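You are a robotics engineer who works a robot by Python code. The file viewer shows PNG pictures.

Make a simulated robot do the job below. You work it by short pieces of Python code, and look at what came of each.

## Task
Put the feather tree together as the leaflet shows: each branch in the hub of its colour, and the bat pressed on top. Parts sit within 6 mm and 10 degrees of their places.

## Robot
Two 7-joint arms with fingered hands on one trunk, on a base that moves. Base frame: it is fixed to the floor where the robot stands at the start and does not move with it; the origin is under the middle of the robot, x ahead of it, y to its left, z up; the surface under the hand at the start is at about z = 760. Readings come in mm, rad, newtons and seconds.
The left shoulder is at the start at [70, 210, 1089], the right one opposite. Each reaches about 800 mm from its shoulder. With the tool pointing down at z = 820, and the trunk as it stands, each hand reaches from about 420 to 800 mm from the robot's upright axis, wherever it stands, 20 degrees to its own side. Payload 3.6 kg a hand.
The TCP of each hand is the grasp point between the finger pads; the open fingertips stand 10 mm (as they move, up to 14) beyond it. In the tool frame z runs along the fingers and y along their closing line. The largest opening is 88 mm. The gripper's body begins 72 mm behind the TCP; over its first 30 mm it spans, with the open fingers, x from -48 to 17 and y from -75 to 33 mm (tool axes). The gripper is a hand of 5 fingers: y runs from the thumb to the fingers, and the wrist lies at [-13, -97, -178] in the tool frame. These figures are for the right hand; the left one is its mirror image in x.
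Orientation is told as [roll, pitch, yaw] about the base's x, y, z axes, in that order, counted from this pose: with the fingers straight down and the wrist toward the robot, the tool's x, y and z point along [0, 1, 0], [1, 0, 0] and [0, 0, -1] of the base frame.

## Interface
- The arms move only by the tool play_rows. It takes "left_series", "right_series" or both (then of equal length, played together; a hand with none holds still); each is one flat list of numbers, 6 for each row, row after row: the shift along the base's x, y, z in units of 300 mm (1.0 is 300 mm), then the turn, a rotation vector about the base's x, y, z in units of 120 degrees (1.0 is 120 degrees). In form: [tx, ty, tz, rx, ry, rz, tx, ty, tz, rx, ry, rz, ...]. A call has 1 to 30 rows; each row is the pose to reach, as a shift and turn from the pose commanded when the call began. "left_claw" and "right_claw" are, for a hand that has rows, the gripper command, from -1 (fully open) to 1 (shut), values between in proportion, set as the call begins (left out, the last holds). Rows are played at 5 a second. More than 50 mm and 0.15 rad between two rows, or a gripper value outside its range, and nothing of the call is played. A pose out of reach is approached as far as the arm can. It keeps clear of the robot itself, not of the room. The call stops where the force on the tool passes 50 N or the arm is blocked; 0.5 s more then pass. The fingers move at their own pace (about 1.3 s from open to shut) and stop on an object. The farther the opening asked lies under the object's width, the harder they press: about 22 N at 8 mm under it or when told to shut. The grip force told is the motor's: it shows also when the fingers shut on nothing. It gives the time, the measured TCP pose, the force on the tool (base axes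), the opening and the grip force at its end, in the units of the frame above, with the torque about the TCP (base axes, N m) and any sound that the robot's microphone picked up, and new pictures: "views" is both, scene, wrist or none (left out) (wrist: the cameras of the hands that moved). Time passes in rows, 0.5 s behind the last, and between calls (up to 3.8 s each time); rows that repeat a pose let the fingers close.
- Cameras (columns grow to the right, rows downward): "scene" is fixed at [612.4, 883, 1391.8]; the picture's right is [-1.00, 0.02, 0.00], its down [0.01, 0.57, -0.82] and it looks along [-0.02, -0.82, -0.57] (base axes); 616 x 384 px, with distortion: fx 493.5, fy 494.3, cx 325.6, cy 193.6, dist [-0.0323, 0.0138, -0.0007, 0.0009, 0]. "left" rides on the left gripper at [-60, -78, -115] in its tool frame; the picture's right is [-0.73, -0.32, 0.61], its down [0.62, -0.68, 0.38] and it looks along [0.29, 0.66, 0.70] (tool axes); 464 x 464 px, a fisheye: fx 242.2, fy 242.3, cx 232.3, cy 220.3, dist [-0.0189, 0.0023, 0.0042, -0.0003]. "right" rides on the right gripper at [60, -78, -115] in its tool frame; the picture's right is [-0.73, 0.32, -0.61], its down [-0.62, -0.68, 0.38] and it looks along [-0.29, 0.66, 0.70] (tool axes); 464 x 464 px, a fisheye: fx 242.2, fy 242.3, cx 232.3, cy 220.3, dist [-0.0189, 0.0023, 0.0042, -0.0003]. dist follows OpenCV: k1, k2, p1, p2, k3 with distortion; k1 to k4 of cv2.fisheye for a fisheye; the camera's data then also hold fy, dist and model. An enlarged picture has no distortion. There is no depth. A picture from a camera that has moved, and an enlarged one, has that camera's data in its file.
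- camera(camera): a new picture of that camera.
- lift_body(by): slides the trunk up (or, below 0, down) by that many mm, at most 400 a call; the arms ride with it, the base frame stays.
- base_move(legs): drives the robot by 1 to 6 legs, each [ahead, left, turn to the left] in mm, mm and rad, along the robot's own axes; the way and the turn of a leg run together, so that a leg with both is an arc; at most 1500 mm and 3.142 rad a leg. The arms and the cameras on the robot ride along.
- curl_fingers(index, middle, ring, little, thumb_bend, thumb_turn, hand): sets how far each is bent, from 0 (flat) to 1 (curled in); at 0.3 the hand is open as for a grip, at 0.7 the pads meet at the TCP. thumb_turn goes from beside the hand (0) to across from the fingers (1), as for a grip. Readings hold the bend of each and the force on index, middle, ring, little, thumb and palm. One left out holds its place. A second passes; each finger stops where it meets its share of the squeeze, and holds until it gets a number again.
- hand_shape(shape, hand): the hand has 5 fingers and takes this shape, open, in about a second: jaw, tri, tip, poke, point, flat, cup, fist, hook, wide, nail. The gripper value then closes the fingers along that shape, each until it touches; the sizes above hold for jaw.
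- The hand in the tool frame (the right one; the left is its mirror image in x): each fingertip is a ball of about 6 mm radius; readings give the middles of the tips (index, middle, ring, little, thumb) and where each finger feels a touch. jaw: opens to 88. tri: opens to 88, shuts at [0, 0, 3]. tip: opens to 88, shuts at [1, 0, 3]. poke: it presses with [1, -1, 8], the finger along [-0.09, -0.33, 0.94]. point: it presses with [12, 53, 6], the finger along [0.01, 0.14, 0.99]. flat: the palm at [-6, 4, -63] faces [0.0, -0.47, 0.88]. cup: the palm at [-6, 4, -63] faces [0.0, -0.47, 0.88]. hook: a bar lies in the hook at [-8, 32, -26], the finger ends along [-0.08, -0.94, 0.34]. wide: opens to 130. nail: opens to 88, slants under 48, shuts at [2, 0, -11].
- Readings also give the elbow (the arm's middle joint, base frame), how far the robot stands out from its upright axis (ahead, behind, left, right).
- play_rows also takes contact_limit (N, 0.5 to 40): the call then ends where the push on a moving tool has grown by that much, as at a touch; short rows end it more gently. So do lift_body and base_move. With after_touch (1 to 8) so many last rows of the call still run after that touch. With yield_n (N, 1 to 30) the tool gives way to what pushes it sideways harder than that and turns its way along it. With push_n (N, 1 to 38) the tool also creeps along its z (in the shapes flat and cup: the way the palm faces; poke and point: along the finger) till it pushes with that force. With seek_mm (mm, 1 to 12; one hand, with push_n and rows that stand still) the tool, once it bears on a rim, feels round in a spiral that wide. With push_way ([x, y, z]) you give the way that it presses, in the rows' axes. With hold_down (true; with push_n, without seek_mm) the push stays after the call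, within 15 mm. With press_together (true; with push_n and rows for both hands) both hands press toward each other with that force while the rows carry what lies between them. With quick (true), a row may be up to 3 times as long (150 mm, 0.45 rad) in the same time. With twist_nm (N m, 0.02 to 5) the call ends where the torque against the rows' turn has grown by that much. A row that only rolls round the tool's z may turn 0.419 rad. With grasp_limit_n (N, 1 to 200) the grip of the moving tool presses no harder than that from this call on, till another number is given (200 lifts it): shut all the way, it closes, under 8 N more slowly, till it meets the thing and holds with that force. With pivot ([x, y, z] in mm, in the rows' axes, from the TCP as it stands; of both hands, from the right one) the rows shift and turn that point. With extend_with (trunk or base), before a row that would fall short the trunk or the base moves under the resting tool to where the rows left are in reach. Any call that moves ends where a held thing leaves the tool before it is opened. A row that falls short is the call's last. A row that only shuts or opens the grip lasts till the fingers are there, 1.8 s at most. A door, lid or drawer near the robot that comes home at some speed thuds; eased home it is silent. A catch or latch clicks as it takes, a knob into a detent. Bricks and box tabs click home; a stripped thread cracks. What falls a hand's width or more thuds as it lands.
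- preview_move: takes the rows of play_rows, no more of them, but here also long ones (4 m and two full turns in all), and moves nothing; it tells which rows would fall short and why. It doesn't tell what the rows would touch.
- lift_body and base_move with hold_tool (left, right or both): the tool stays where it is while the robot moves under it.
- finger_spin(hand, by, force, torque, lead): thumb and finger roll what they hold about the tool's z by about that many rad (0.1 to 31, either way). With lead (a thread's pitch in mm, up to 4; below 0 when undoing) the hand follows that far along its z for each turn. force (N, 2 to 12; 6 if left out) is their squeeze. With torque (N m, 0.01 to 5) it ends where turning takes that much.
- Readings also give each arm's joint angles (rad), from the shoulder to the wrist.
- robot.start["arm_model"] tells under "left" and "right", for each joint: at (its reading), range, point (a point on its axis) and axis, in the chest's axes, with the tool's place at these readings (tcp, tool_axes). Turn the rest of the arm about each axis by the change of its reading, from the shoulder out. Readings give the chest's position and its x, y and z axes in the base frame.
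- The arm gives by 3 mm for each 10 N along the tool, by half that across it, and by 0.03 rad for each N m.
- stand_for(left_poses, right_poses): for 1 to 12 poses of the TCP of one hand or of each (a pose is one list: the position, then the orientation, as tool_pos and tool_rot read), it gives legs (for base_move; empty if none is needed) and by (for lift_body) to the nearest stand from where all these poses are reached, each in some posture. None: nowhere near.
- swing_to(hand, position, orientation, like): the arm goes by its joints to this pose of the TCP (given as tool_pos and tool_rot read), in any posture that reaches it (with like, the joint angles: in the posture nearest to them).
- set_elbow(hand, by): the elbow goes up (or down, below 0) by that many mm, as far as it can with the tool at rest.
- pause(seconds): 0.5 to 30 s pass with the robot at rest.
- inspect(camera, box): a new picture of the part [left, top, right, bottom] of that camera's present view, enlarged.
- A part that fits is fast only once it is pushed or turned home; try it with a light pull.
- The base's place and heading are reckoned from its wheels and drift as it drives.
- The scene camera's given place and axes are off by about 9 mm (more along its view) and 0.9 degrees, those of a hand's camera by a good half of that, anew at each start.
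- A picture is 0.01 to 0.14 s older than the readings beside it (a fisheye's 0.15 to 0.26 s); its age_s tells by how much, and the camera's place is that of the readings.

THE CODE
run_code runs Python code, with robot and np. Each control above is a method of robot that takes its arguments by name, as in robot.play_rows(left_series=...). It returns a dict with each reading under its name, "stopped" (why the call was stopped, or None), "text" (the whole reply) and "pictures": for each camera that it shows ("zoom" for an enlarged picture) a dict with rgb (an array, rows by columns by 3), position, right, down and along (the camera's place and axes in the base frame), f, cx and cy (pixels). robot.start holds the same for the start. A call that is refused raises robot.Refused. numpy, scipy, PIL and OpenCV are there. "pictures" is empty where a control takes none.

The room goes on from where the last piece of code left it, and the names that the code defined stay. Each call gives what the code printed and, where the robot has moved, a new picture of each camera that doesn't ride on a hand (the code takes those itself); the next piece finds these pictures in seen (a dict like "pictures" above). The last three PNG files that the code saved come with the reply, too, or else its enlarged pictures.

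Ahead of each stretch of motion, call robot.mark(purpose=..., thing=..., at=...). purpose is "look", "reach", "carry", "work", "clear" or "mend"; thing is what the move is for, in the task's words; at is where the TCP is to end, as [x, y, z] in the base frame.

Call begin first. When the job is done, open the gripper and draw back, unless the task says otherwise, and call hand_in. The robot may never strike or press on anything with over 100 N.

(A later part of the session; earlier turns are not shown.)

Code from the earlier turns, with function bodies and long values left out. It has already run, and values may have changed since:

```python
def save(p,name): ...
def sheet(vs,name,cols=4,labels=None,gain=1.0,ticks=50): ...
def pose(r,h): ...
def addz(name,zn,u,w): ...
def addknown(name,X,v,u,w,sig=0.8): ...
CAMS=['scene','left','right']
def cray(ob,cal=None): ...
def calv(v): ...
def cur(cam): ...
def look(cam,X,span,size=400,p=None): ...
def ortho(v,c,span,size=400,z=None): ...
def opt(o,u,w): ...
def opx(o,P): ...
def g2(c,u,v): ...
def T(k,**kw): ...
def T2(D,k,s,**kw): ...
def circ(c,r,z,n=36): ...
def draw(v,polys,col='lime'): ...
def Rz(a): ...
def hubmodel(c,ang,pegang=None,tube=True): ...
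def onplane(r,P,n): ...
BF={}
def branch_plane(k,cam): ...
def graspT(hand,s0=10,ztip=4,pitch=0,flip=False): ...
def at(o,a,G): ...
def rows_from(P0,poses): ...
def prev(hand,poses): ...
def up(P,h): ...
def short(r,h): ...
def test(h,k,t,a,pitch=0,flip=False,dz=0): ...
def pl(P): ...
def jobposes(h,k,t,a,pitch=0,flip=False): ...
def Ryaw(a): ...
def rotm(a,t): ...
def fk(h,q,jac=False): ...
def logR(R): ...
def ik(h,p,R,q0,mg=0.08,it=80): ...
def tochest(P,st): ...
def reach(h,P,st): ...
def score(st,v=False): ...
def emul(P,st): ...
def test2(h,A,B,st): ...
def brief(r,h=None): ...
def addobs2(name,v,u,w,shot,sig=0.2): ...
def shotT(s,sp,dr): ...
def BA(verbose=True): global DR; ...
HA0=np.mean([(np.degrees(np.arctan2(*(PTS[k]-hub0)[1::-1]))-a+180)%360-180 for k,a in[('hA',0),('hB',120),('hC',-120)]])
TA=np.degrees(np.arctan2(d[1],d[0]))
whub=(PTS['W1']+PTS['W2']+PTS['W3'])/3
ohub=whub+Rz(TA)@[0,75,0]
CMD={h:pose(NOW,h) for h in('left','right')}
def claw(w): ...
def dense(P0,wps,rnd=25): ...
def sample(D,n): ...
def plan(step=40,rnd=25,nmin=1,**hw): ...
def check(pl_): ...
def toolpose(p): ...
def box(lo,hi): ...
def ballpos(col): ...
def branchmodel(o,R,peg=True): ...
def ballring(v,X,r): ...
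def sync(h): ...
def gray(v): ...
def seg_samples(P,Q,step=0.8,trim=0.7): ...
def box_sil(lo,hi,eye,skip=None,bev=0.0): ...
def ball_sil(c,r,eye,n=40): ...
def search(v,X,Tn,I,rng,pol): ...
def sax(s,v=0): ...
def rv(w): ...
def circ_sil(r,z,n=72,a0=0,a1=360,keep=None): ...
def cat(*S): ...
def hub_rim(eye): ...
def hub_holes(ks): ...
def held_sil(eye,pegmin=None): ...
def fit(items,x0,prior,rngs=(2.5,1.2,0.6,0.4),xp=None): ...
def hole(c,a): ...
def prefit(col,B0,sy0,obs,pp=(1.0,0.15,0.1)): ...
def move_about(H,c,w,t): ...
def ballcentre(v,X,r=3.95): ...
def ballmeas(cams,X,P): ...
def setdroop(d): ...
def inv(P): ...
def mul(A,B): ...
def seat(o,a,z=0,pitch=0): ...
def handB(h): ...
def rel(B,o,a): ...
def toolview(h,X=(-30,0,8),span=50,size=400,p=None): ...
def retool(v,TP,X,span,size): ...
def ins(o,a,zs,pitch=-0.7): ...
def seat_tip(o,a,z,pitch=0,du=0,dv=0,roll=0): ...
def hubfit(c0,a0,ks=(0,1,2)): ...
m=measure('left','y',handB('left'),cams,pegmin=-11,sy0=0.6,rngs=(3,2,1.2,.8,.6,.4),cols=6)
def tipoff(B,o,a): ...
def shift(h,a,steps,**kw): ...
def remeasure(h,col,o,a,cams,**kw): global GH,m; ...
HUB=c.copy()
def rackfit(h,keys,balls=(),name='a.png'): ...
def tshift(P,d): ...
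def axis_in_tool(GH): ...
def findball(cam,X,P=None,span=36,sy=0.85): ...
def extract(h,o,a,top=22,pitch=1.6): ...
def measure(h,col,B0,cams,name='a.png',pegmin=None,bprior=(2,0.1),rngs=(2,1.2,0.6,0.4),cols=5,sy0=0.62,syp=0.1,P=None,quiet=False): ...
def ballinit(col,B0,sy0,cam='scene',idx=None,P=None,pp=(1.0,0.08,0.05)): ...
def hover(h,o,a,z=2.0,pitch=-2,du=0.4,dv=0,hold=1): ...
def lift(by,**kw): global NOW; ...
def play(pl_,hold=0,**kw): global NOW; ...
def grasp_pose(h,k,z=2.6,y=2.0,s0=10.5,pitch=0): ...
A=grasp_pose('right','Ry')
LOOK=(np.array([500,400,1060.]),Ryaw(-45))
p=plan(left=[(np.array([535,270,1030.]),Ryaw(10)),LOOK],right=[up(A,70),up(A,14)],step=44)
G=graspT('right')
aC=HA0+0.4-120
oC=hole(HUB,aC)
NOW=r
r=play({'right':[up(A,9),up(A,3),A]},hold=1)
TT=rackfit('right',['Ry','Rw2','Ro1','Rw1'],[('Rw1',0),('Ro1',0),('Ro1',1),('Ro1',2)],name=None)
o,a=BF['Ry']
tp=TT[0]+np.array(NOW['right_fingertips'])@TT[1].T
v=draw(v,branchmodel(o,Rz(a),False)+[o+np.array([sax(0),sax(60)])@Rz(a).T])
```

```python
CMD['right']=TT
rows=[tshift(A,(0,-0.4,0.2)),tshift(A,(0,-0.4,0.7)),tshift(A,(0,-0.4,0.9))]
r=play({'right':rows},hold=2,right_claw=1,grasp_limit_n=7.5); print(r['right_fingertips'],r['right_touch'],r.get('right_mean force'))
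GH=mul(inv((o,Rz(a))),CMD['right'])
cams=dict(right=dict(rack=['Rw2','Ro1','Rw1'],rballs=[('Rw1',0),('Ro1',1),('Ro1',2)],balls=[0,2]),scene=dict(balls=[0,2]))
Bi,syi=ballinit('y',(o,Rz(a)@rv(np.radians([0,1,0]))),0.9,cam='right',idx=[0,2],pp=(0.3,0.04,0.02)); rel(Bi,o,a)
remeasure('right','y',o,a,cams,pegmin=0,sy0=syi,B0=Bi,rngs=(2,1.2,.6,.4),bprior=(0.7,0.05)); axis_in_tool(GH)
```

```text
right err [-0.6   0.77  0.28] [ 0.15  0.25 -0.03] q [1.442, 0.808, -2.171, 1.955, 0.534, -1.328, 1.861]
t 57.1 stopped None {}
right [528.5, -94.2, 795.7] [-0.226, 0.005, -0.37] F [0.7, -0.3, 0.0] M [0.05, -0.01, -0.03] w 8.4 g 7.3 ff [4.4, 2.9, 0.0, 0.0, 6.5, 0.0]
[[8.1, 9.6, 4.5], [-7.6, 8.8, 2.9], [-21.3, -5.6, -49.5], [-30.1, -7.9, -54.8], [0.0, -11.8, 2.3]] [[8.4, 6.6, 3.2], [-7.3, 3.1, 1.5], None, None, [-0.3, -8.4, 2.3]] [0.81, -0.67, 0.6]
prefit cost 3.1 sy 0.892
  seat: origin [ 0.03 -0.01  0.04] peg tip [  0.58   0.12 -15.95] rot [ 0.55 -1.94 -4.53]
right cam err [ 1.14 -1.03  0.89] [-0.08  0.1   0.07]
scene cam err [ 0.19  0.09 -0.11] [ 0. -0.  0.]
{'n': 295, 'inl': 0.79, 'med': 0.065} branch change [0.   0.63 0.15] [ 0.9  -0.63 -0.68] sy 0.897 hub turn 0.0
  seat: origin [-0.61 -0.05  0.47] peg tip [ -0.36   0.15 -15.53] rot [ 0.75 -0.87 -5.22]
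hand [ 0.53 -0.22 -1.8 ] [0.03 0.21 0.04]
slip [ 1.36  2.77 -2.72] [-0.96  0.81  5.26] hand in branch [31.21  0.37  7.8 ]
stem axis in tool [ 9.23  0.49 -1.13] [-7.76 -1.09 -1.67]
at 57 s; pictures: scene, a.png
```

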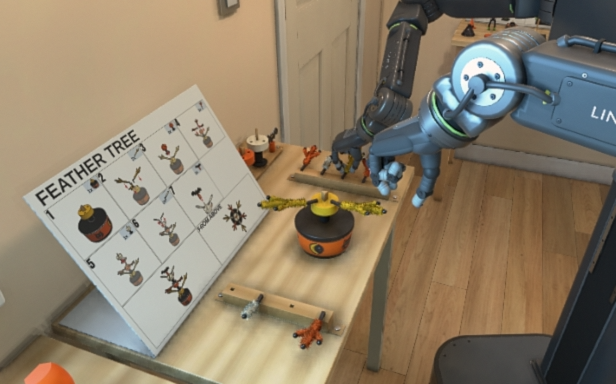

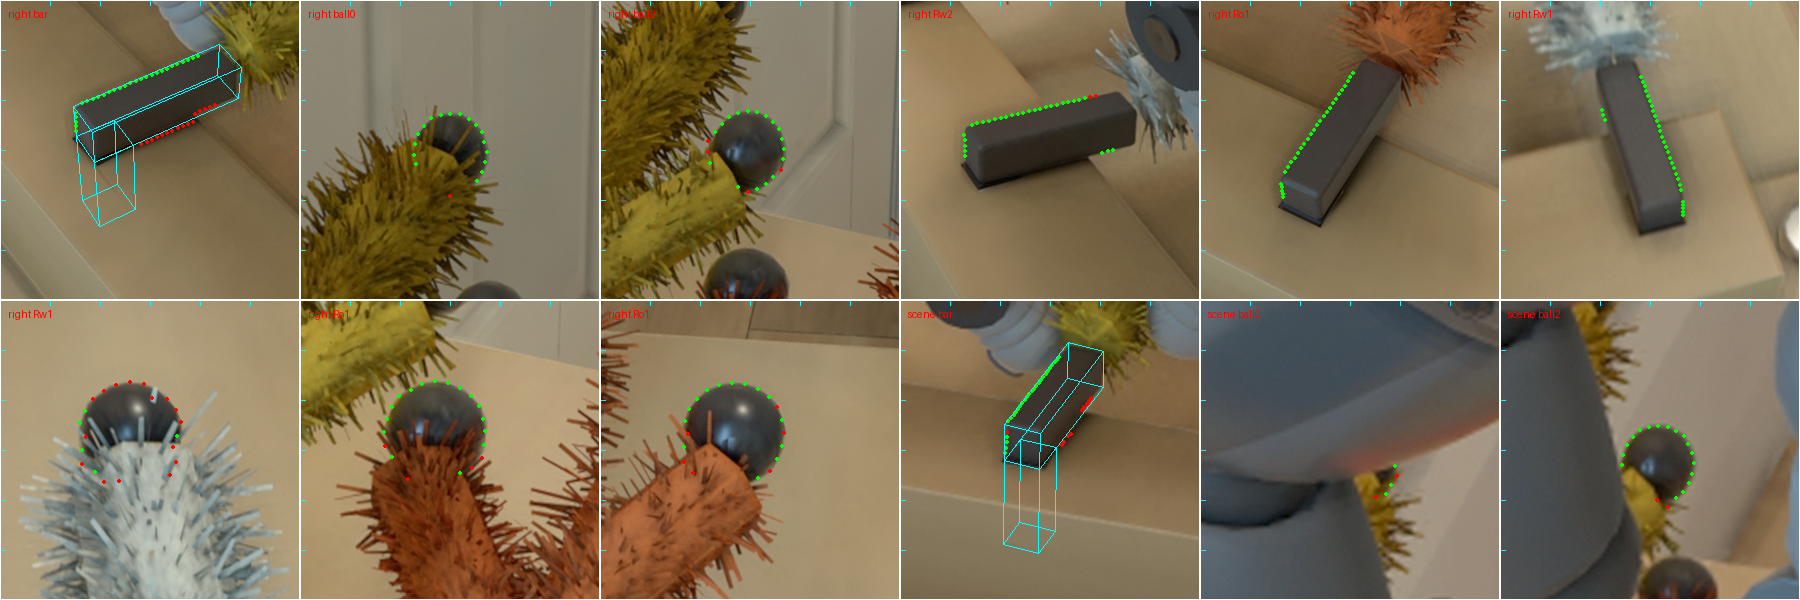

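```python
robot.mark(purpose='carry',thing='yellow branch',at=[float(x) for x in mul(seat(oC,aC),GH)[0]])
r=extract('right',o,a); print(r['right_fingertips'],r['right_touch'])
Bi,syi=ballinit('y',handB('right'),0.78,cam='right',idx=[0,2],pp=(0.5,0.04,0.02)); rel(Bi,o,a)
cams=dict(right=dict(rack=['Rw2','Ro1','Rw1'],balls=[0,2]),scene=dict(balls=[]))
remeasure('right','y',o,a,cams,pegmin=-12,sy0=syi,B0=Bi,rngs=(3,2,1.2,.6,.4),bprior=(1.5,0.05),cols=4); axis_in_tool(GH)
```

```text
right err [-0.56 -0.25  1.48] [ 0.19  0.22 -0.22] q [1.492, 0.895, -2.166, 2.021, 0.518, -1.244, 1.768]
t 58.8 stopped None {}
right [530.4, -98.1, 815.3] [-0.182, 0.018, -0.281] F [-1.6, 0.7, 0.0] M [0.03, -0.01, 0.02] w 7.5 g 7.5 ff [2.9, 2.3, 0.0, 0.1, 5.3, 0.0]
[[7.2, 7.8, 3.0], [-7.6, 7.3, 3.8], [-20.7, -3.0, -54.5], [-30.9, -3.8, -59.5], [-0.2, -10.6, 2.2]] [[7.1, 4.6, 2.8], [-6.8, 3.0, 1.3], None, None, [-0.5, -5.7, 1.5]]
ball 0 not found 0.21603891253471375
prefit cost 0.4 sy 0.778
  seat: origin [ 0.37  0.06 21.94] peg tip [-0.36 -0.03  5.96] rot [-0.29  2.63  1.69]
right cam err [0.15 0.37 0.78] [ 0.05  0.05 -0.01]
scene cam err [ 0.37 -0.67  0.38] [ 0.  0. -0.]
{'n': 272, 'inl': 0.81, 'med': 0.05} branch change [-1.62  0.53  0.3 ] [ 0.94 -0.2   0.14] sy 0.686 hub turn -0.0
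  seat: origin [ 0.42 -1.68 22.5 ] peg tip [-0.57 -1.82  6.53] rot [-0.44  3.57  1.83]
hand [ 0.25 -0.3  -1.08] [ 0.06  0.05 -0.03]
slip [ 0.12  0.32 -0.48] [ 0.4  -1.93 -1.87] hand in branch [31.33  0.7   7.32]
stem axis in tool [ 9.21 -0.14 -1.93] [-7.83 -1.16 -1.89]
at 59 s; pictures: scene, a.png
```

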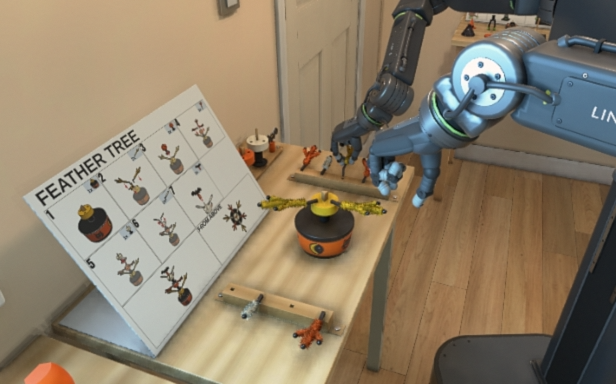

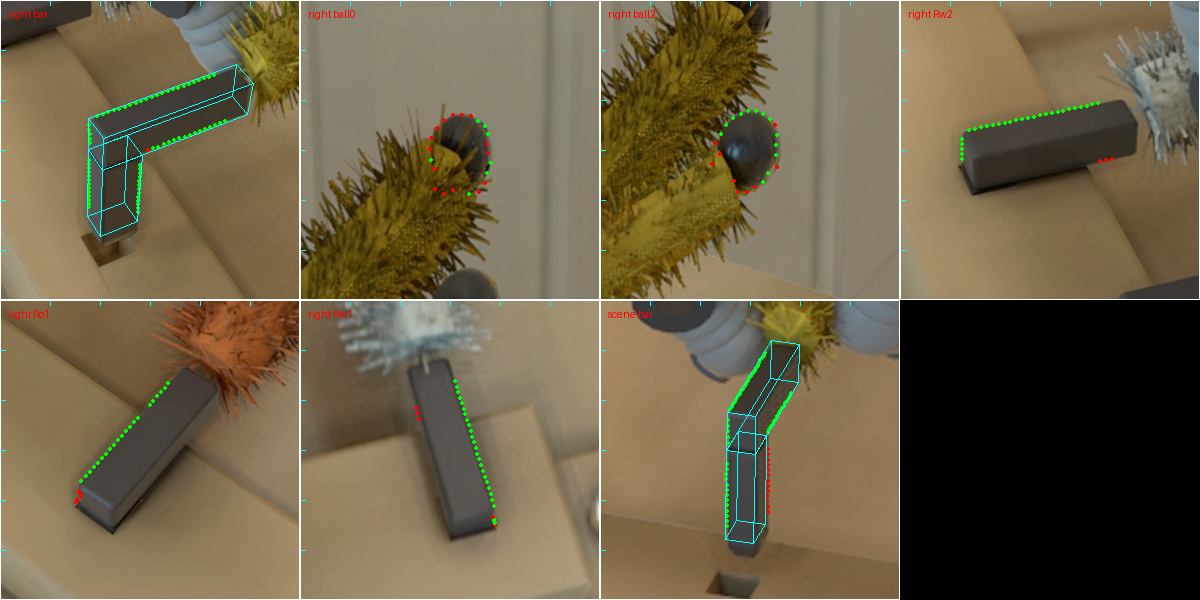

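```python
Ht=mul(seat_tip(oC,aC,4,-2,0.4),GH); H=CMD['right']
p=plan(right=[(H[0]+[5,15,60],H[1]),(Ht[0]+[-4,-14,26],Ht[1]),Ht],step=42); check(p)
r=play(p,hold=1,right_claw=1,grasp_limit_n=9); print(r['right_fingertips'],r['right_touch'])
B0=handB('right')
camsC=dict(right=dict(hub=(HUB,HA0+0.4,[2]),balls=[0,2]),left=dict(hub=(HUB,HA0+0.4,[2])),scene=dict(hub=(HUB,HA0+0.4,[]),keep=lambda X:X[:,2]>-3))
vs=[look(c,oC+[0,0,10],70,450) for c in CAMS]; vs=[draw(v,branchmodel(*B0)+hubmodel(HUB,HA0,tube=False)) for v in vs]
sheet(vs,'b.png',cols=3,gain=1.4)
remeasure('right','y',oC,aC,camsC,pegmin=-12,sy0=0.63,cols=4,rngs=(4,3,2,1.2,.8,.6,.4)); axis_in_tool(GH)
```

```text
{'right': 9} ['every row is in reach']
right err [-0.27  0.34  2.83] [-0.22  0.14 -0.42] q [1.77, 0.271, -2.21, 1.813, 0.955, -1.278, 1.724]
t 61.1 stopped None {}
right [583.0, 85.0, 895.6] [-0.285, 0.016, -0.055] F [0.6, -0.4, 0.1] M [0.01, -0.04, 0.05] w 5.8 g 8.8 ff [3.5, 3.3, 0.0, 0.0, 7.0, 0.0]
[[7.6, 6.5, 2.7], [-7.2, 7.2, 3.4], [-20.7, -3.0, -54.5], [-30.9, -3.8, -59.5], [0.2, -9.8, 2.2]] [[6.8, 3.6, 1.8], [-7.5, 2.9, 2.3], None, None, [-0.4, -5.5, 1.3]]
right cam err [ 0.55  0.25 -0.25] [0.05 0.11 0.09]
left cam err [-0.3   2.05  0.87] [-0.04  0.04  0.02]
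scene cam err [-0.03  0.38  0.29] [-0. -0. -0.]
{'n': 583, 'inl': 0.86, 'med': 0.064} branch change [-1.14 -0.55  3.19] [1.01 2.87 0.46] sy 0.642 hub turn 0.54
  seat: origin [ 0.47 -1.37 23.37] peg tip [ 0.84 -2.2   7.39] rot [-2.96 -1.3   0.52]
hand [ 0.82 -0.62  2.22] [-0.3  -0.06 -0.19]
slip [ 0.09  0.11 -0.72] [ 3.03 -0.99 -0.77] hand in branch [31.42  0.81  6.6 ]
stem axis in tool [ 9.06 -0.36 -2.85] [-7.99 -0.95 -2.5 ]
at 61 s; pictures: scene, b.png, a.png
```

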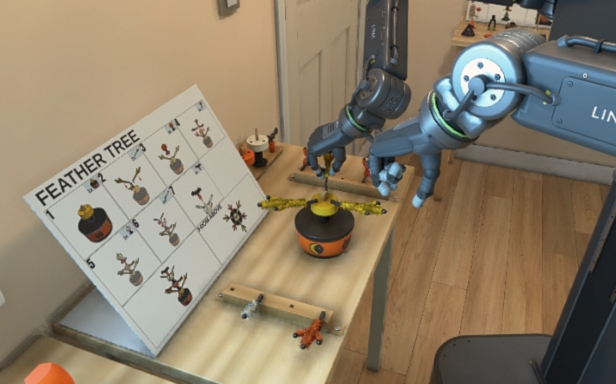

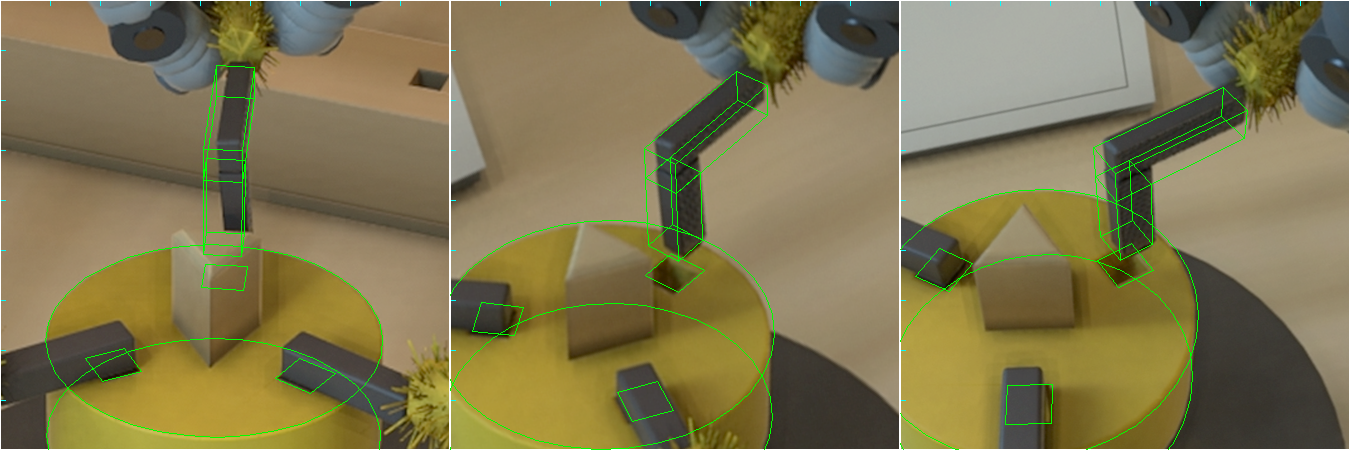

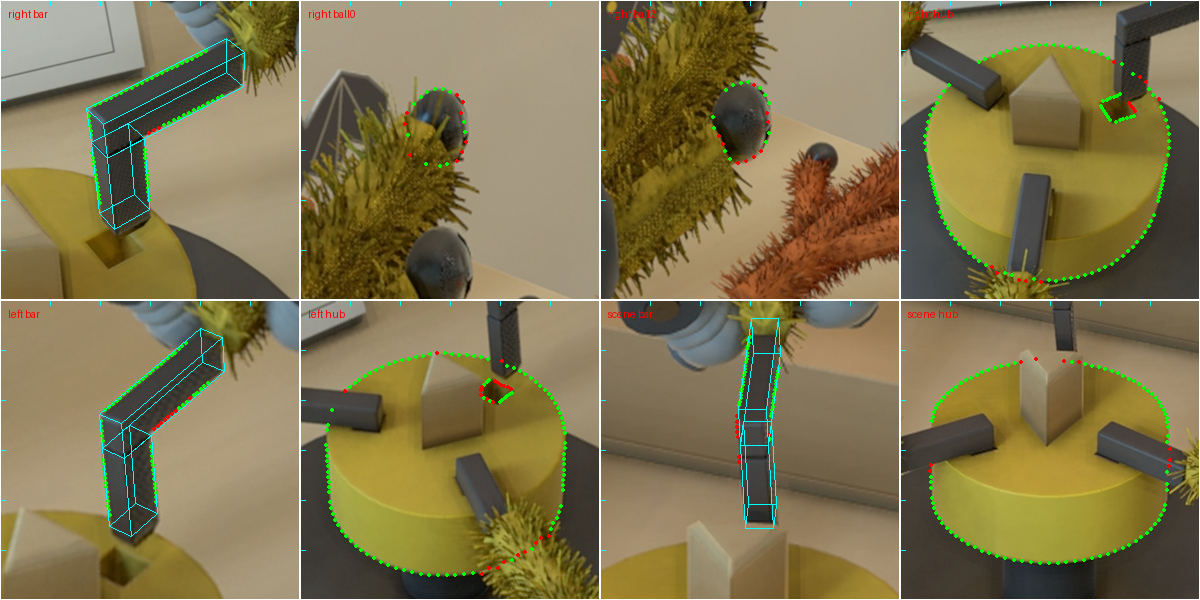

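```python
aC=HA0+0.6-120; oC=hole(HUB,aC)
r=hover('right',oC,aC,z=2.0,dv=0.5,hold=2)
remeasure('right','y',oC,aC,camsC,pegmin=-11,cols=4); axis_in_tool(GH)
```

```text
right err [ 0.67  1.82 -0.65] [0.29 0.14 0.15] q [1.754, 0.251, -2.225, 1.819, 0.892, -1.306, 1.78]
t 62.4 stopped None {}
right [584.7, 86.3, 889.4] [-0.296, -0.036, -0.053] F [0.5, -0.2, -0.2] M [0.03, 0.02, 0.0] w 6.6 g 9.0 ff [3.6, 3.5, 0.0, 0.1, 7.2, 0.0]
right cam err [ 0.29 -0.21  0.43] [-0.04  0.07  0.07]
left cam err [-0.53  2.08  1.18] [ 0.01 -0.05 -0.04]
scene cam err [0.03 0.37 0.26] [-0.  0. -0.]
{'n': 574, 'inl': 0.86, 'med': 0.054} branch change [ 0.68  1.7  -1.22] [ 0.73  0.21 -0.89] sy 0.623 hub turn 0.84
  seat: origin [-1.96  1.22 16.95] peg tip [-1.6   1.13  0.95] rot [-0.3  -1.29 -0.89]
hand [-1.32  0.23 -1.59] [0.11 0.03 0.25]
slip [ 0.38 -0.03 -0.17] [ 0.28 -0.6   1.13] hand in branch [31.79  0.78  6.43]
stem axis in tool [ 9.36 -0.11 -3.2 ] [-7.68 -1.01 -2.7 ]
at 62 s; pictures: scene, a.png
```

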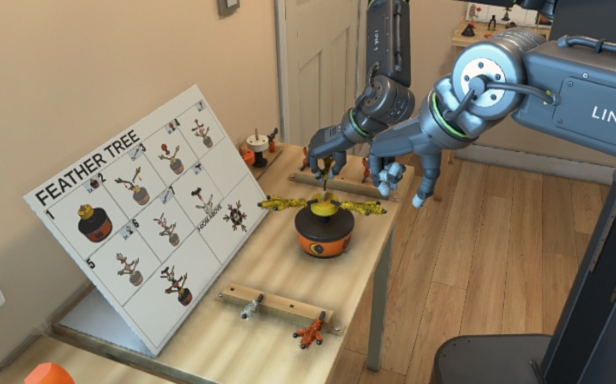

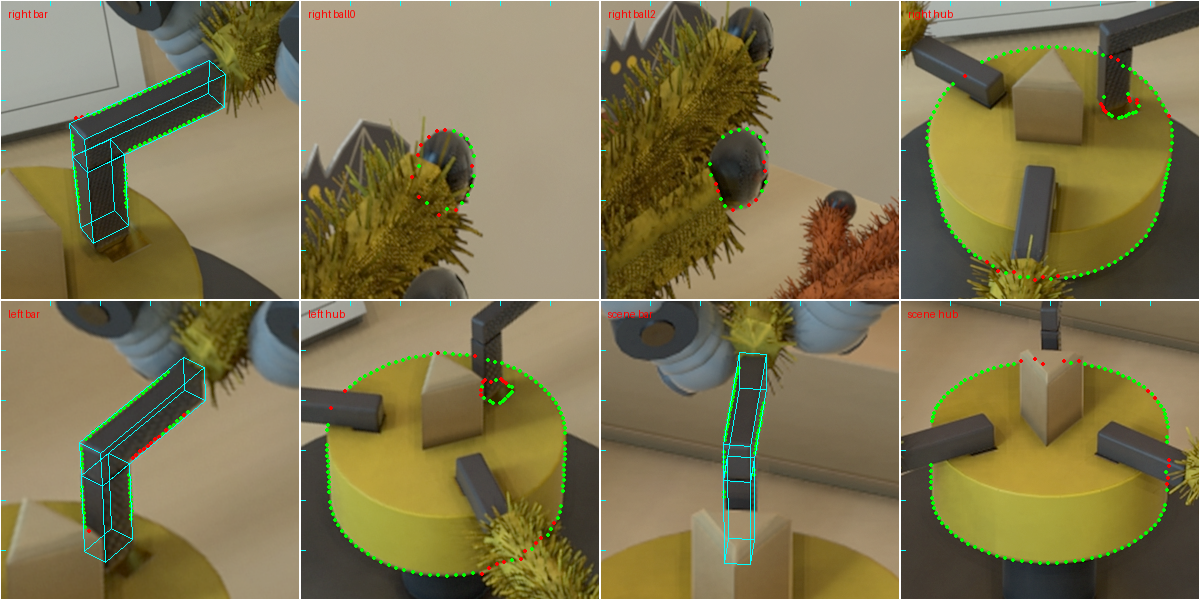

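```python
t=tipoff(m['B'],oC,aC); d=np.array([0.45-t[0],0.5-t[1],0.1])
r=shift('right',aC,[d,d,d])
camsC=dict(right=dict(hub=(HUB,HA0+0.6,[]),balls=[0,2]),left=dict(hub=(HUB,HA0+0.6,[])),scene=dict(hub=(HUB,HA0+0.6,[]),keep=lambda X:X[:,2]>-3))
remeasure('right','y',oC,aC,camsC,pegmin=-11,cols=4); axis_in_tool(GH)
sheet([look(c,oC+[0,0,4],30,500) for c in ['left','right']],'b.png',cols=3,gain=1.6)
```

```text
right err [ 1.24 -0.89  2.63] [ 0.29 -0.01 -0.2 ] q [1.756, 0.258, -2.227, 1.824, 0.888, -1.304, 1.78]
t 63.1 stopped None {}
right [584.8, 82.9, 891.2] [-0.294, -0.038, -0.055] F [0.0, 0.1, -0.1] M [0.02, -0.04, -0.03] w 6.6 g 8.9 ff [3.6, 3.3, 0.0, 0.0, 7.2, 0.0]
right cam err [ 0.7  -0.58  0.58] [-0.05  0.1   0.08]
left cam err [-0.46  1.9   1.04] [ 0.02 -0.07 -0.05]
scene cam err [0.03 0.37 0.26] [-0.  0. -0.]
{'n': 532, 'inl': 0.89, 'med': 0.055} branch change [0.92 0.09 0.15] [-0.27 -0.33  0.28] sy 0.632 hub turn 0.0
  seat: origin [-0.08  1.44 17.14] peg tip [0.34 1.46 1.15] rot [ 0.06 -1.52 -0.61]
hand [-0.2   0.83  0.16] [ 0.1  -0.08  0.01]
slip [ 0.   -0.14 -0.06] [-0.3   0.34 -0.26] hand in branch [31.8   0.64  6.37]
stem axis in tool [ 9.35 -0.01 -3.2 ] [-7.69 -0.86 -2.79]
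at 63 s; pictures: scene, a.png, b.png
```

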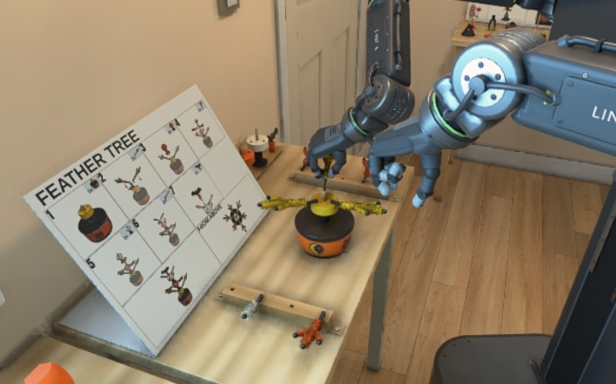

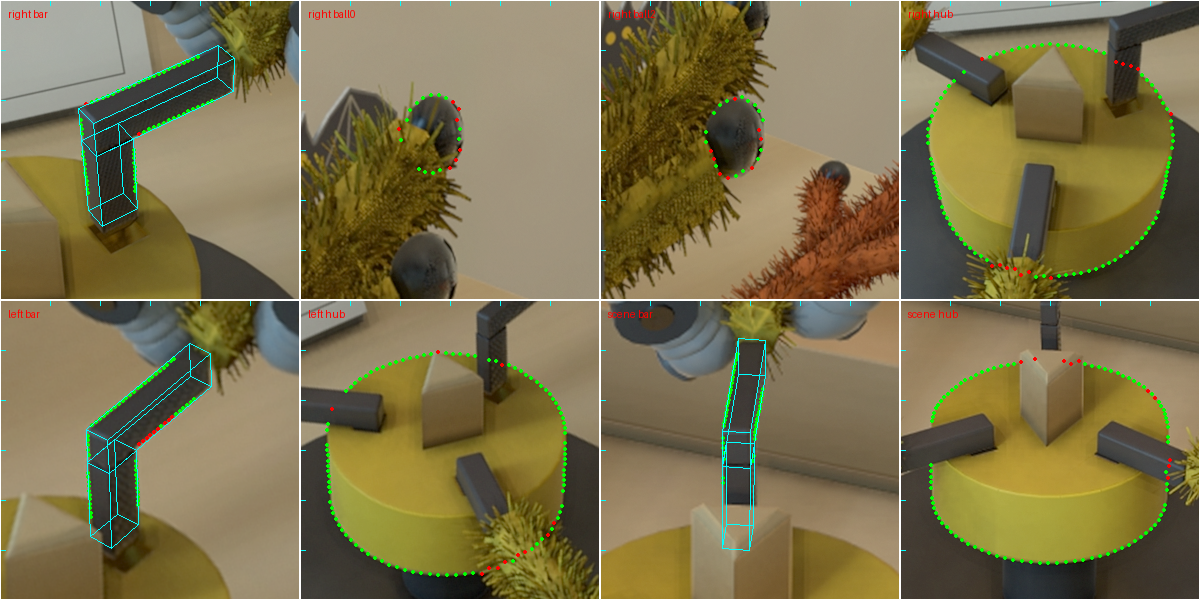

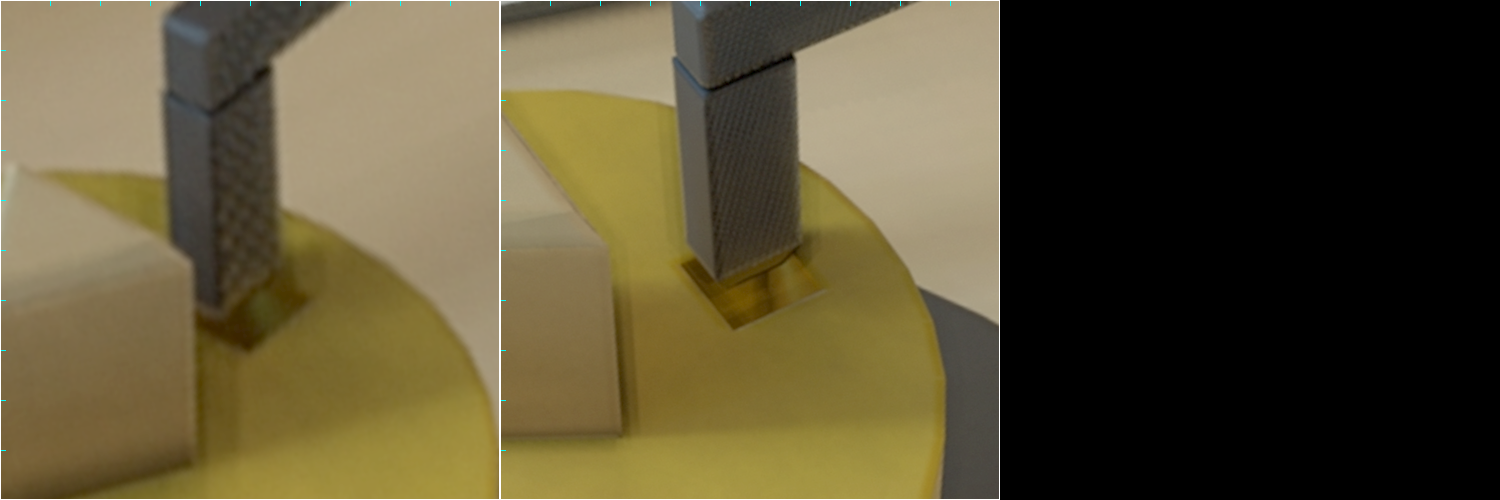

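```python
t=tipoff(m['B'],oC,aC); d=np.array([0.45-t[0],0.4-t[1],0])
r=shift('right',aC,[d,d+[0,0,-0.5],d+[0,0,-2],d+[0,0,-t[2]-3.0]],contact_limit=2.5)
remeasure('right','y',oC,aC,camsC,pegmin=-10,cols=4); axis_in_tool(GH)
sheet([look(c,oC+[0,0,4],30,500) for c in ['left','right']],'b.png',cols=2,gain=1.6)
```

```text
right err [-1.04  0.59  2.92] [ 0.19  0.07 -0.21] q [1.745, 0.257, -2.229, 1.822, 0.878, -1.306, 1.787]
t 64.3 stopped None {}
right [582.3, 84.5, 887.5] [-0.294, -0.038, -0.055] F [-0.2, -0.5, 0.3] M [-0.01, -0.02, -0.01] w 6.6 g 9.1 ff [3.6, 3.5, 0.0, 0.0, 7.2, 0.0]
right cam err [ 1.5  -1.58 -0.08] [-0.05  0.11  0.1 ]
left cam err [-0.36  1.92  1.05] [ 0.02 -0.08 -0.05]
scene cam err [0.03 0.37 0.26] [-0.  0. -0.]
{'n': 530, 'inl': 0.84, 'med': 0.058} branch change [-0.45  0.48  1.07] [ 0.14  0.14 -0.37] sy 0.622 hub turn 0.0
  seat: origin [-0.41 -0.02 14.09] peg tip [-0.02 -0.05 -1.9 ] rot [-0.1  -1.4  -0.98]
hand [-0.36 -0.43  1.04] [ 0.11 -0.1  -0.06]
slip [0.05 0.16 0.01] [ 0.25 -0.01  0.31] hand in branch [31.85  0.8   6.38]
stem axis in tool [ 9.41 -0.12 -3.21] [-7.63 -1.03 -2.8 ]
at 64 s; pictures: scene, a.png, b.png
```

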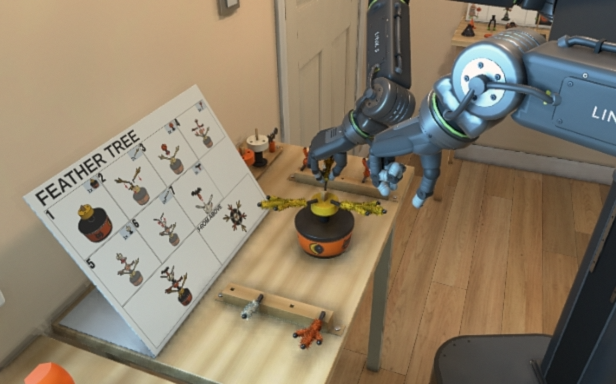

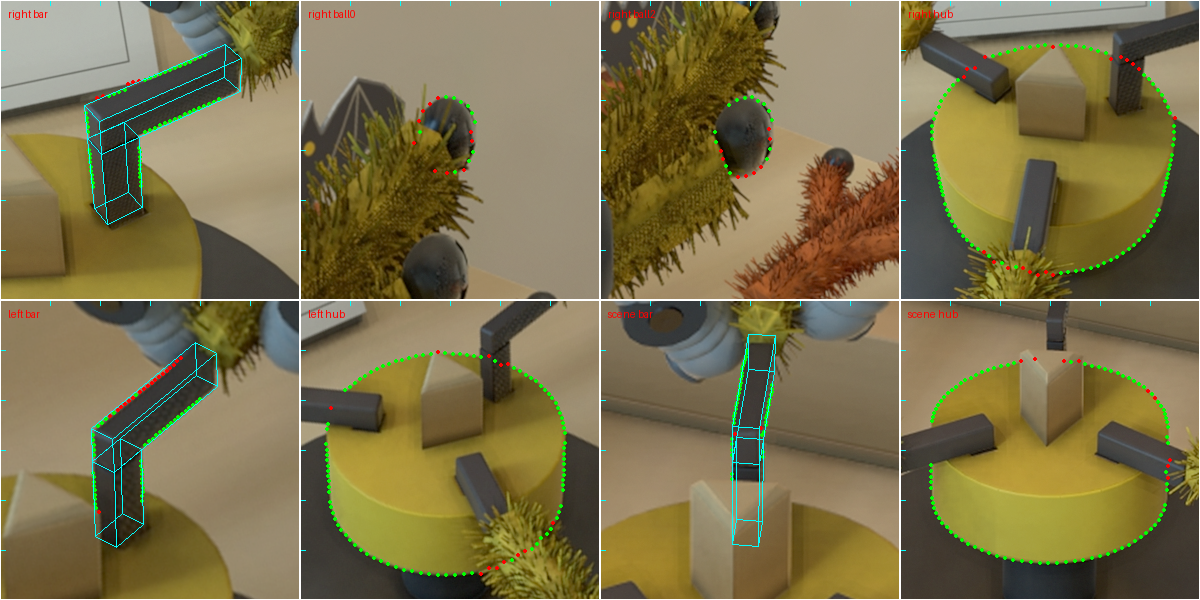

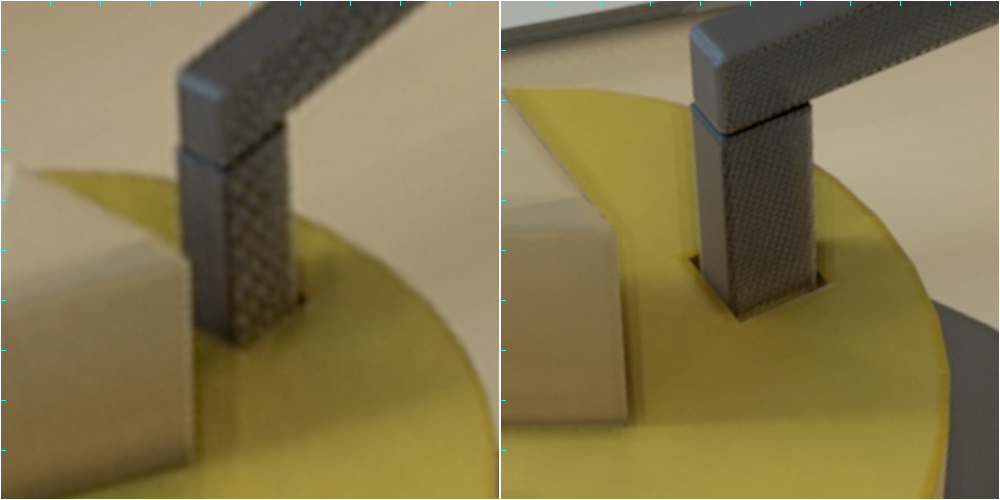

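```python
def home(h,o,a,dv=0.3,du=0.3,z0=-3.5):
    rows=[mul(seat_tip(o,a,z,pt,du,dv),GH) for z,pt in[(z0,-1.6),(z0-3,-1.8),(-10.5,-1.8),(-14,-1.8),(-16.6,-1.8)]]
    check({h:rows}); return play({h:rows},contact_limit=2.5)
r=home('right',oC,aC)
remeasure('right','y',oC,aC,camsC,pegmin=0,cols=4)
sheet([look(c,oC+[0,0,4],36,500) for c in ['left','right']],'b.png',cols=2,gain=1.6)
```

```text
{'right': 5} ['every row is in reach']
right err [-1.48 -0.98  1.36] [-0.08  0.35 -0.13] q [1.731, 0.237, -2.258, 1.805, 0.859, -1.283, 1.796]
t 66.0 stopped None {}
right [582.3, 83.1, 872.5] [-0.304, -0.036, -0.037] F [0.1, -1.0, 1.4] M [0.03, -0.04, 0.01] w 6.7 g 8.8 ff [3.6, 3.3, 0.0, 0.0, 6.7, 0.1]
right cam err [-0.16  0.78  0.94] [-0.02  0.03  0.03]
left cam err [-0.28  2.18  1.05] [-0.01 -0.02 -0.01]
scene cam err [0.03 0.36 0.25] [-0.  0. -0.]
{'n': 459, 'inl': 0.83, 'med': 0.06} branch change [ 0.04 -0.32  0.25] [ 1.99 -1.5  -0.24] sy 0.637 hub turn 0.0
  seat: origin [-0.01  0.5   0.2 ] peg tip [ -0.1    0.86 -15.79] rot [ 1.28  0.33 -0.26]
hand [ 0.45 -0.42 -0.75] [-0.16  0.27  0.01]
slip [ 0.   -0.35 -0.39] [-1.53 -2.32  0.3 ] hand in branch [31.85  0.45  5.99]
at 66 s; pictures: scene, a.png, b.png
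```

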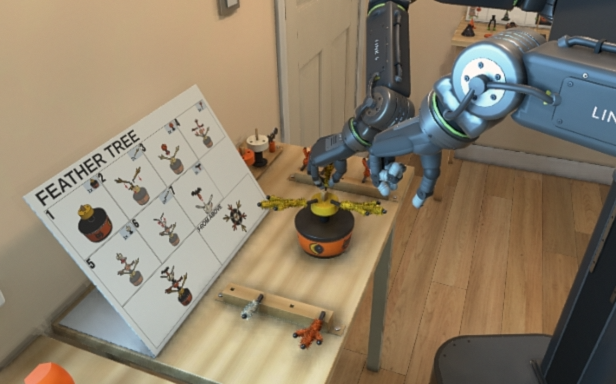

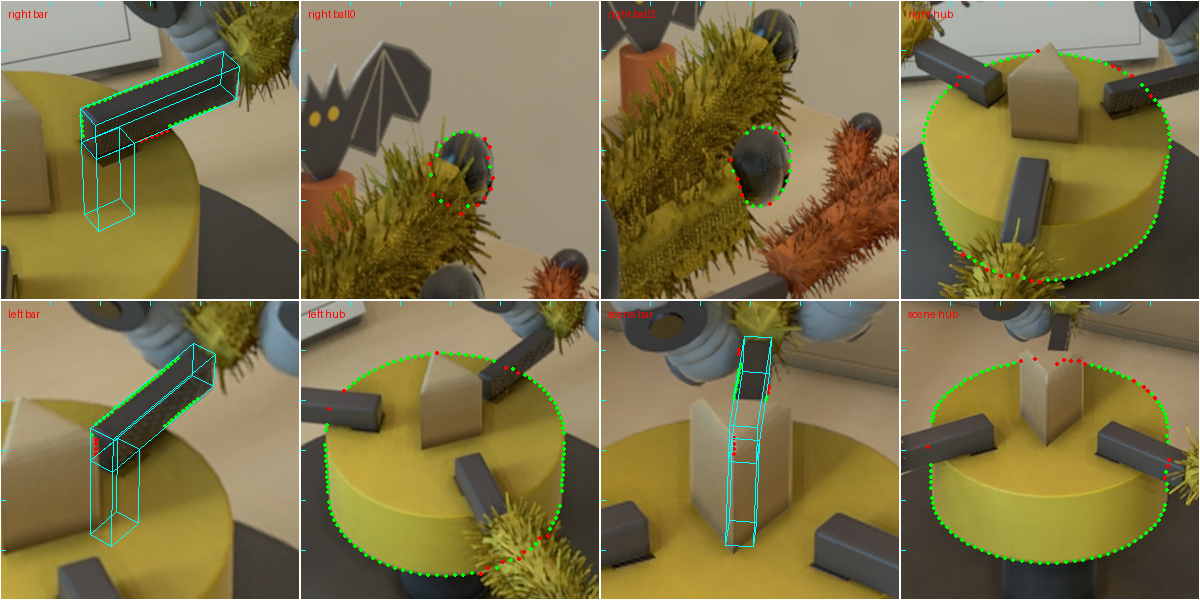

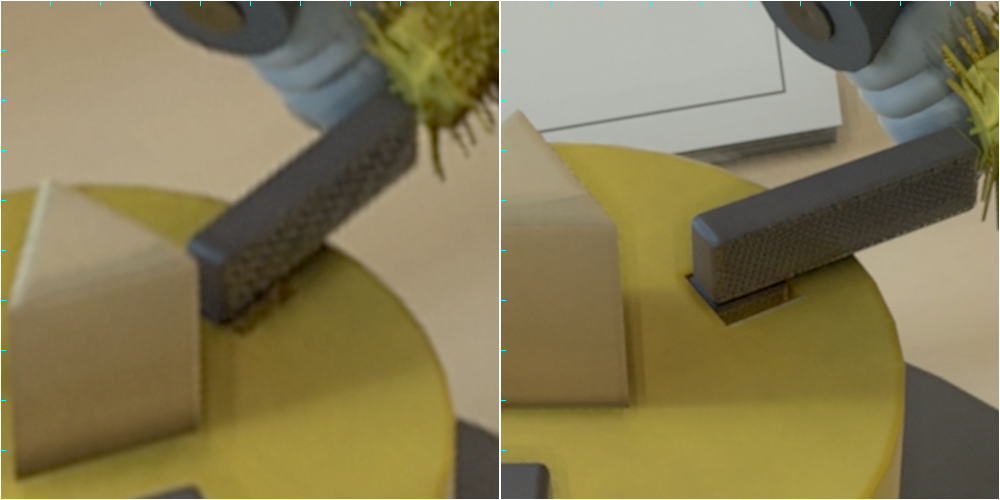

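```python
def release(h,thing,dz=32,w=30):
    H=CMD[h]; robot.mark(purpose='clear',thing=thing,at=[float(x) for x in H[0]+[0,0,dz]])
    return play({h:[H,H,up(H,0.25*dz),up(H,0.65*dz),up(H,dz)]},**{h+'_claw':claw(w)})
r=release('right','yellow branch')
vs=[look(c,HUB+[0,0,4],80,450) for c in CAMS]
def tb(d,e,z): return Rz(TA)@np.array([d,e,0.])+[0,0,z]
Ah=(ohub+[0,0,-6],Ryaw(5))
p=plan(right=[(tb(615,185,930),Ryaw(2)),up(Ah,58),up(Ah,22)],step=42); check(p); check({'right':[up(Ah,58),Ah,up(Ah,-4)]})
sheet(vs,'b.png',cols=3,gain=1.5)
```

```text
right err [0.09 0.32 2.51] [0.03 0.08 0.03] q [1.796, 0.267, -2.218, 1.852, 0.915, -1.309, 1.752]
t 68.7 stopped None {}
right [583.4, 84.0, 904.9] [-0.305, -0.036, -0.034] F [0.1, -0.4, 0.1] M [0.01, 0.03, -0.02] w 28.6 g 0.0 ff [0.1, 0.0, 0.0, 0.1, 0.1, 0.1]
{'right': 11} ['every row is in reach']
{'right': 3} ['every row is in reach']
at 69 s; pictures: scene, b.png
```

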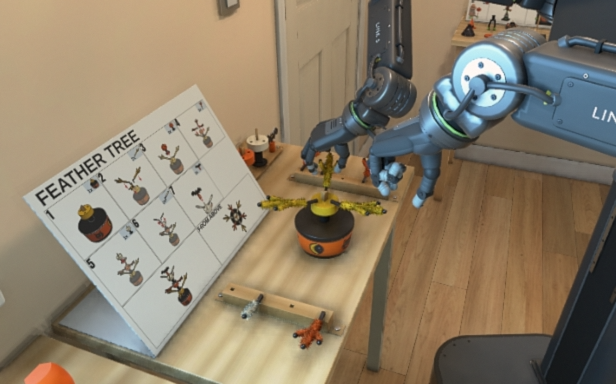

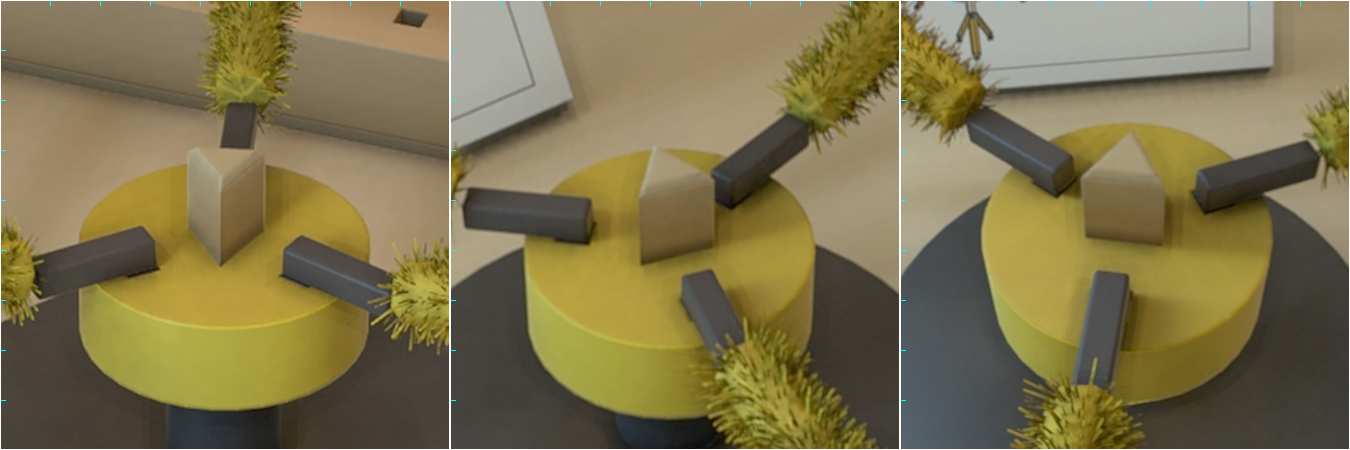

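```python
H=CMD['right']
p=plan(right=[(H[0]+[12,-12,34],H[1]),(tb(615,185,935),Ryaw(2)),up(Ah,60),up(Ah,22)],step=42,rnd=20); check(p)
robot.mark(purpose='reach',thing='orange hub',at=[float(x) for x in Ah[0]])
r=play(p,hold=2,right_claw=claw(70)); print(r['right_fingertips'])
OANG=TA+120
v=look('right',ohub-[0,0,25],110,800); v=draw(v,hubmodel(ohub,OANG,OANG)[:7]+[circ(ohub,10.5,ohub[2]-59),circ(ohub,20.5,ohub[2]-60),circ(ohub,20.5,ohub[2]-63.5),circ(ohub,10.5,ohub[2]-70)])
v2=look('right',whub-[0,0,25],110,800)
sheet([v,v2],'a.png',cols=2,gain=1.5); save(cur('right'),'w.png')
```

```text
{'right': 12} ['every row is in reach']
right err [ 1.52 -1.01  2.31] [0.39 0.09 0.04] q [1.454, 0.508, -1.99, 0.871, 1.529, -0.525, 0.447]
t 71.8 stopped None {}
right [771.4, -91.8, 855.2] [0.007, 0.001, 0.088] F [-0.8, -0.3, 1.1] M [-0.02, 0.03, -0.04] w 72.3 g 0.0 ff [0.0, 0.0, 0.0, 0.0, 0.0, 0.0]
[[7.0, 39.8, 4.3], [-6.9, 41.1, 2.2], [-20.9, -5.5, -46.5], [-30.7, -6.3, -51.9], [0.2, -42.4, 3.0]]
at 72 s; pictures: scene, a.png, w.png
```

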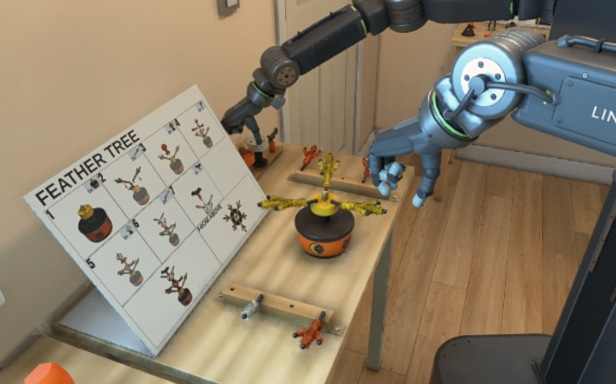

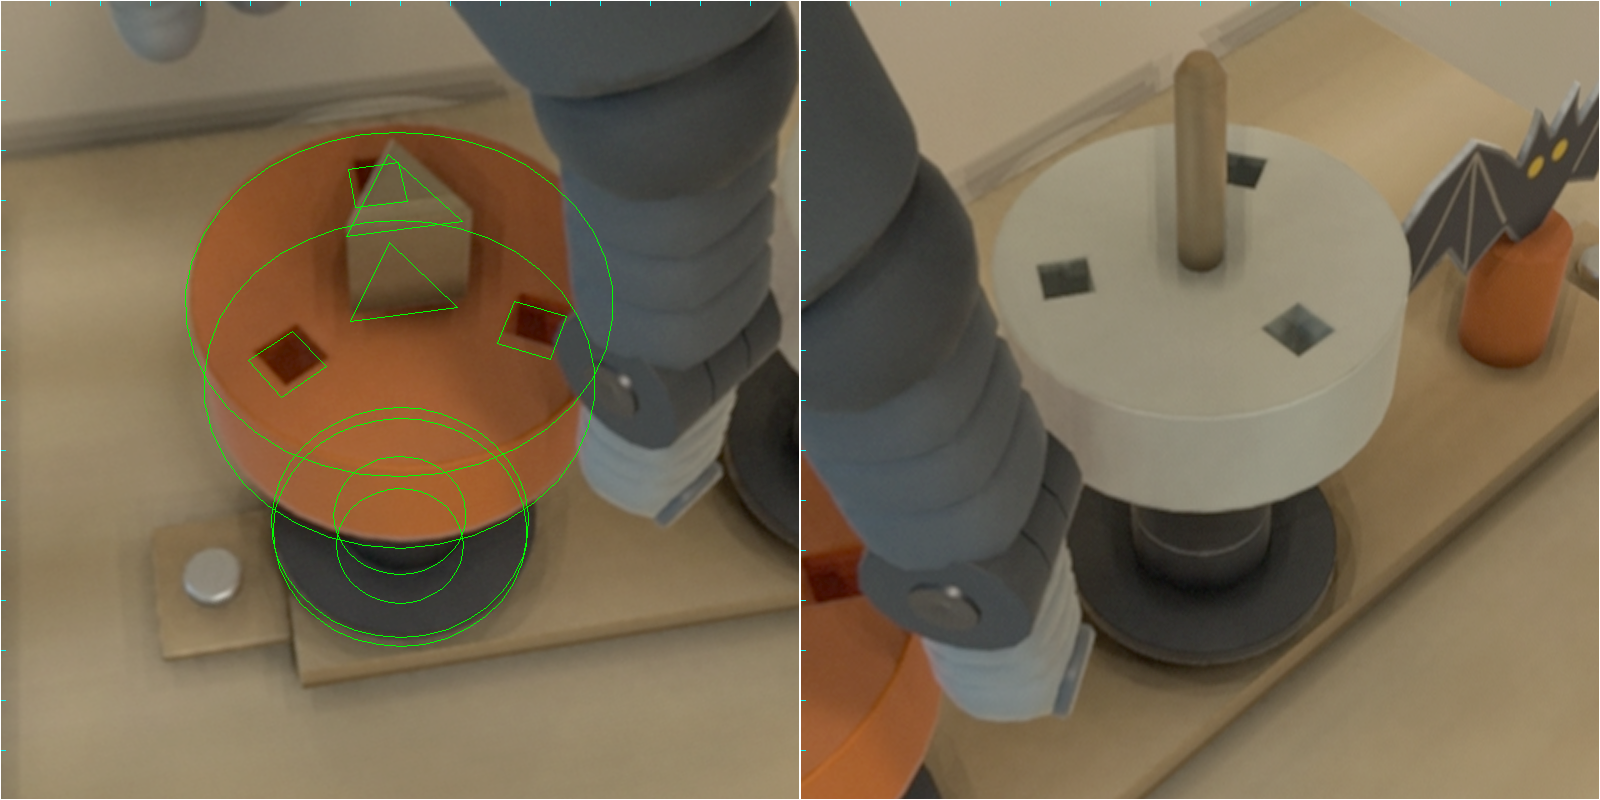

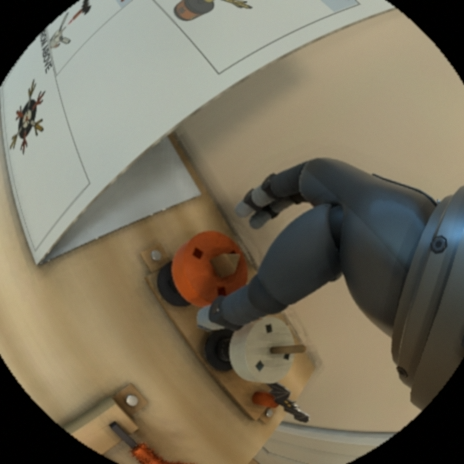

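```python
def hubs_fit(h,L,name='a.png'):
    p=cur(h); TP=toolpose(p); items=[];vs=[]
    def mk(o,R): return lambda x:(rv(x[3:])@R,TP[0]+rv(x[3:])@(o-TP[0])+x[:3])
    for o,a,ks in L:
        v=look(h,o-[0,0,6],70,450,p); vs.append(v); items.append((v,mk(o,Rz(a)),hub_rim,0))
        if ks: items.append((v,mk(o,Rz(a)),lambda e,ks=ks:hub_holes(ks),1))
    x,info=fit(items,np.zeros(6),np.array([1.5,1.5,1.5,.002,.002,.002]),(3,2,1.2,.6,.4))
    if name: sheet(vs,name,cols=len(vs),gain=1.4)
    Q=rv(x[3:]); true=(TP[0]-Q.T@x[:3],Q.T@TP[1]); print('fit',x[:3],np.degrees(x[3:]),info,'true-cmd',true[0]-CMD[h][0]); return true
WANG=TA+60
TT=hubs_fit('right',[(ohub,OANG,[0,1]),(whub,WANG,[0,1])])
CMD['right']=TT
Ag=tshift(Ah,(0,0.7,0))
r=play({'right':[up(Ag,15),up(Ag,6),up(Ag,0.8)]},hold=1)
TT=hubs_fit('right',[(ohub,OANG,[0,1]),(whub,WANG,[0,1])],'b.png'); print(Ah[1].T@(TT[0]-Ah[0]))
```

```text
fit [-0.01 -0.52  1.49] [-0.17  0.1   0.2 ] {'n': 285, 'inl': 0.73, 'med': 0.091} true-cmd [ 2.05 -0.38 -0.31]
right err [-1.78  0.03  3.01] [-0.12  0.1   0.04] q [1.419, 0.473, -2.025, 0.82, 1.548, -0.483, 0.442]
t 73.5 stopped None {}
right [768.8, -90.7, 834.7] [-0.002, 0.002, 0.088] F [0.0, 0.1, 0.6] M [0.02, 0.0, 0.02] w 72.3 g 0.1 ff [0.0, 0.0, 0.0, 0.0, 0.0, 0.0]
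fit [-0.48 -0.58  0.64] [-0.06  0.    0.06] {'n': 263, 'inl': 0.75, 'med': 0.075} true-cmd [-0.33  0.78  0.07]
[ 0.81  0.44 -0.87]
at 73 s; pictures: scene, a.png, b.png
```

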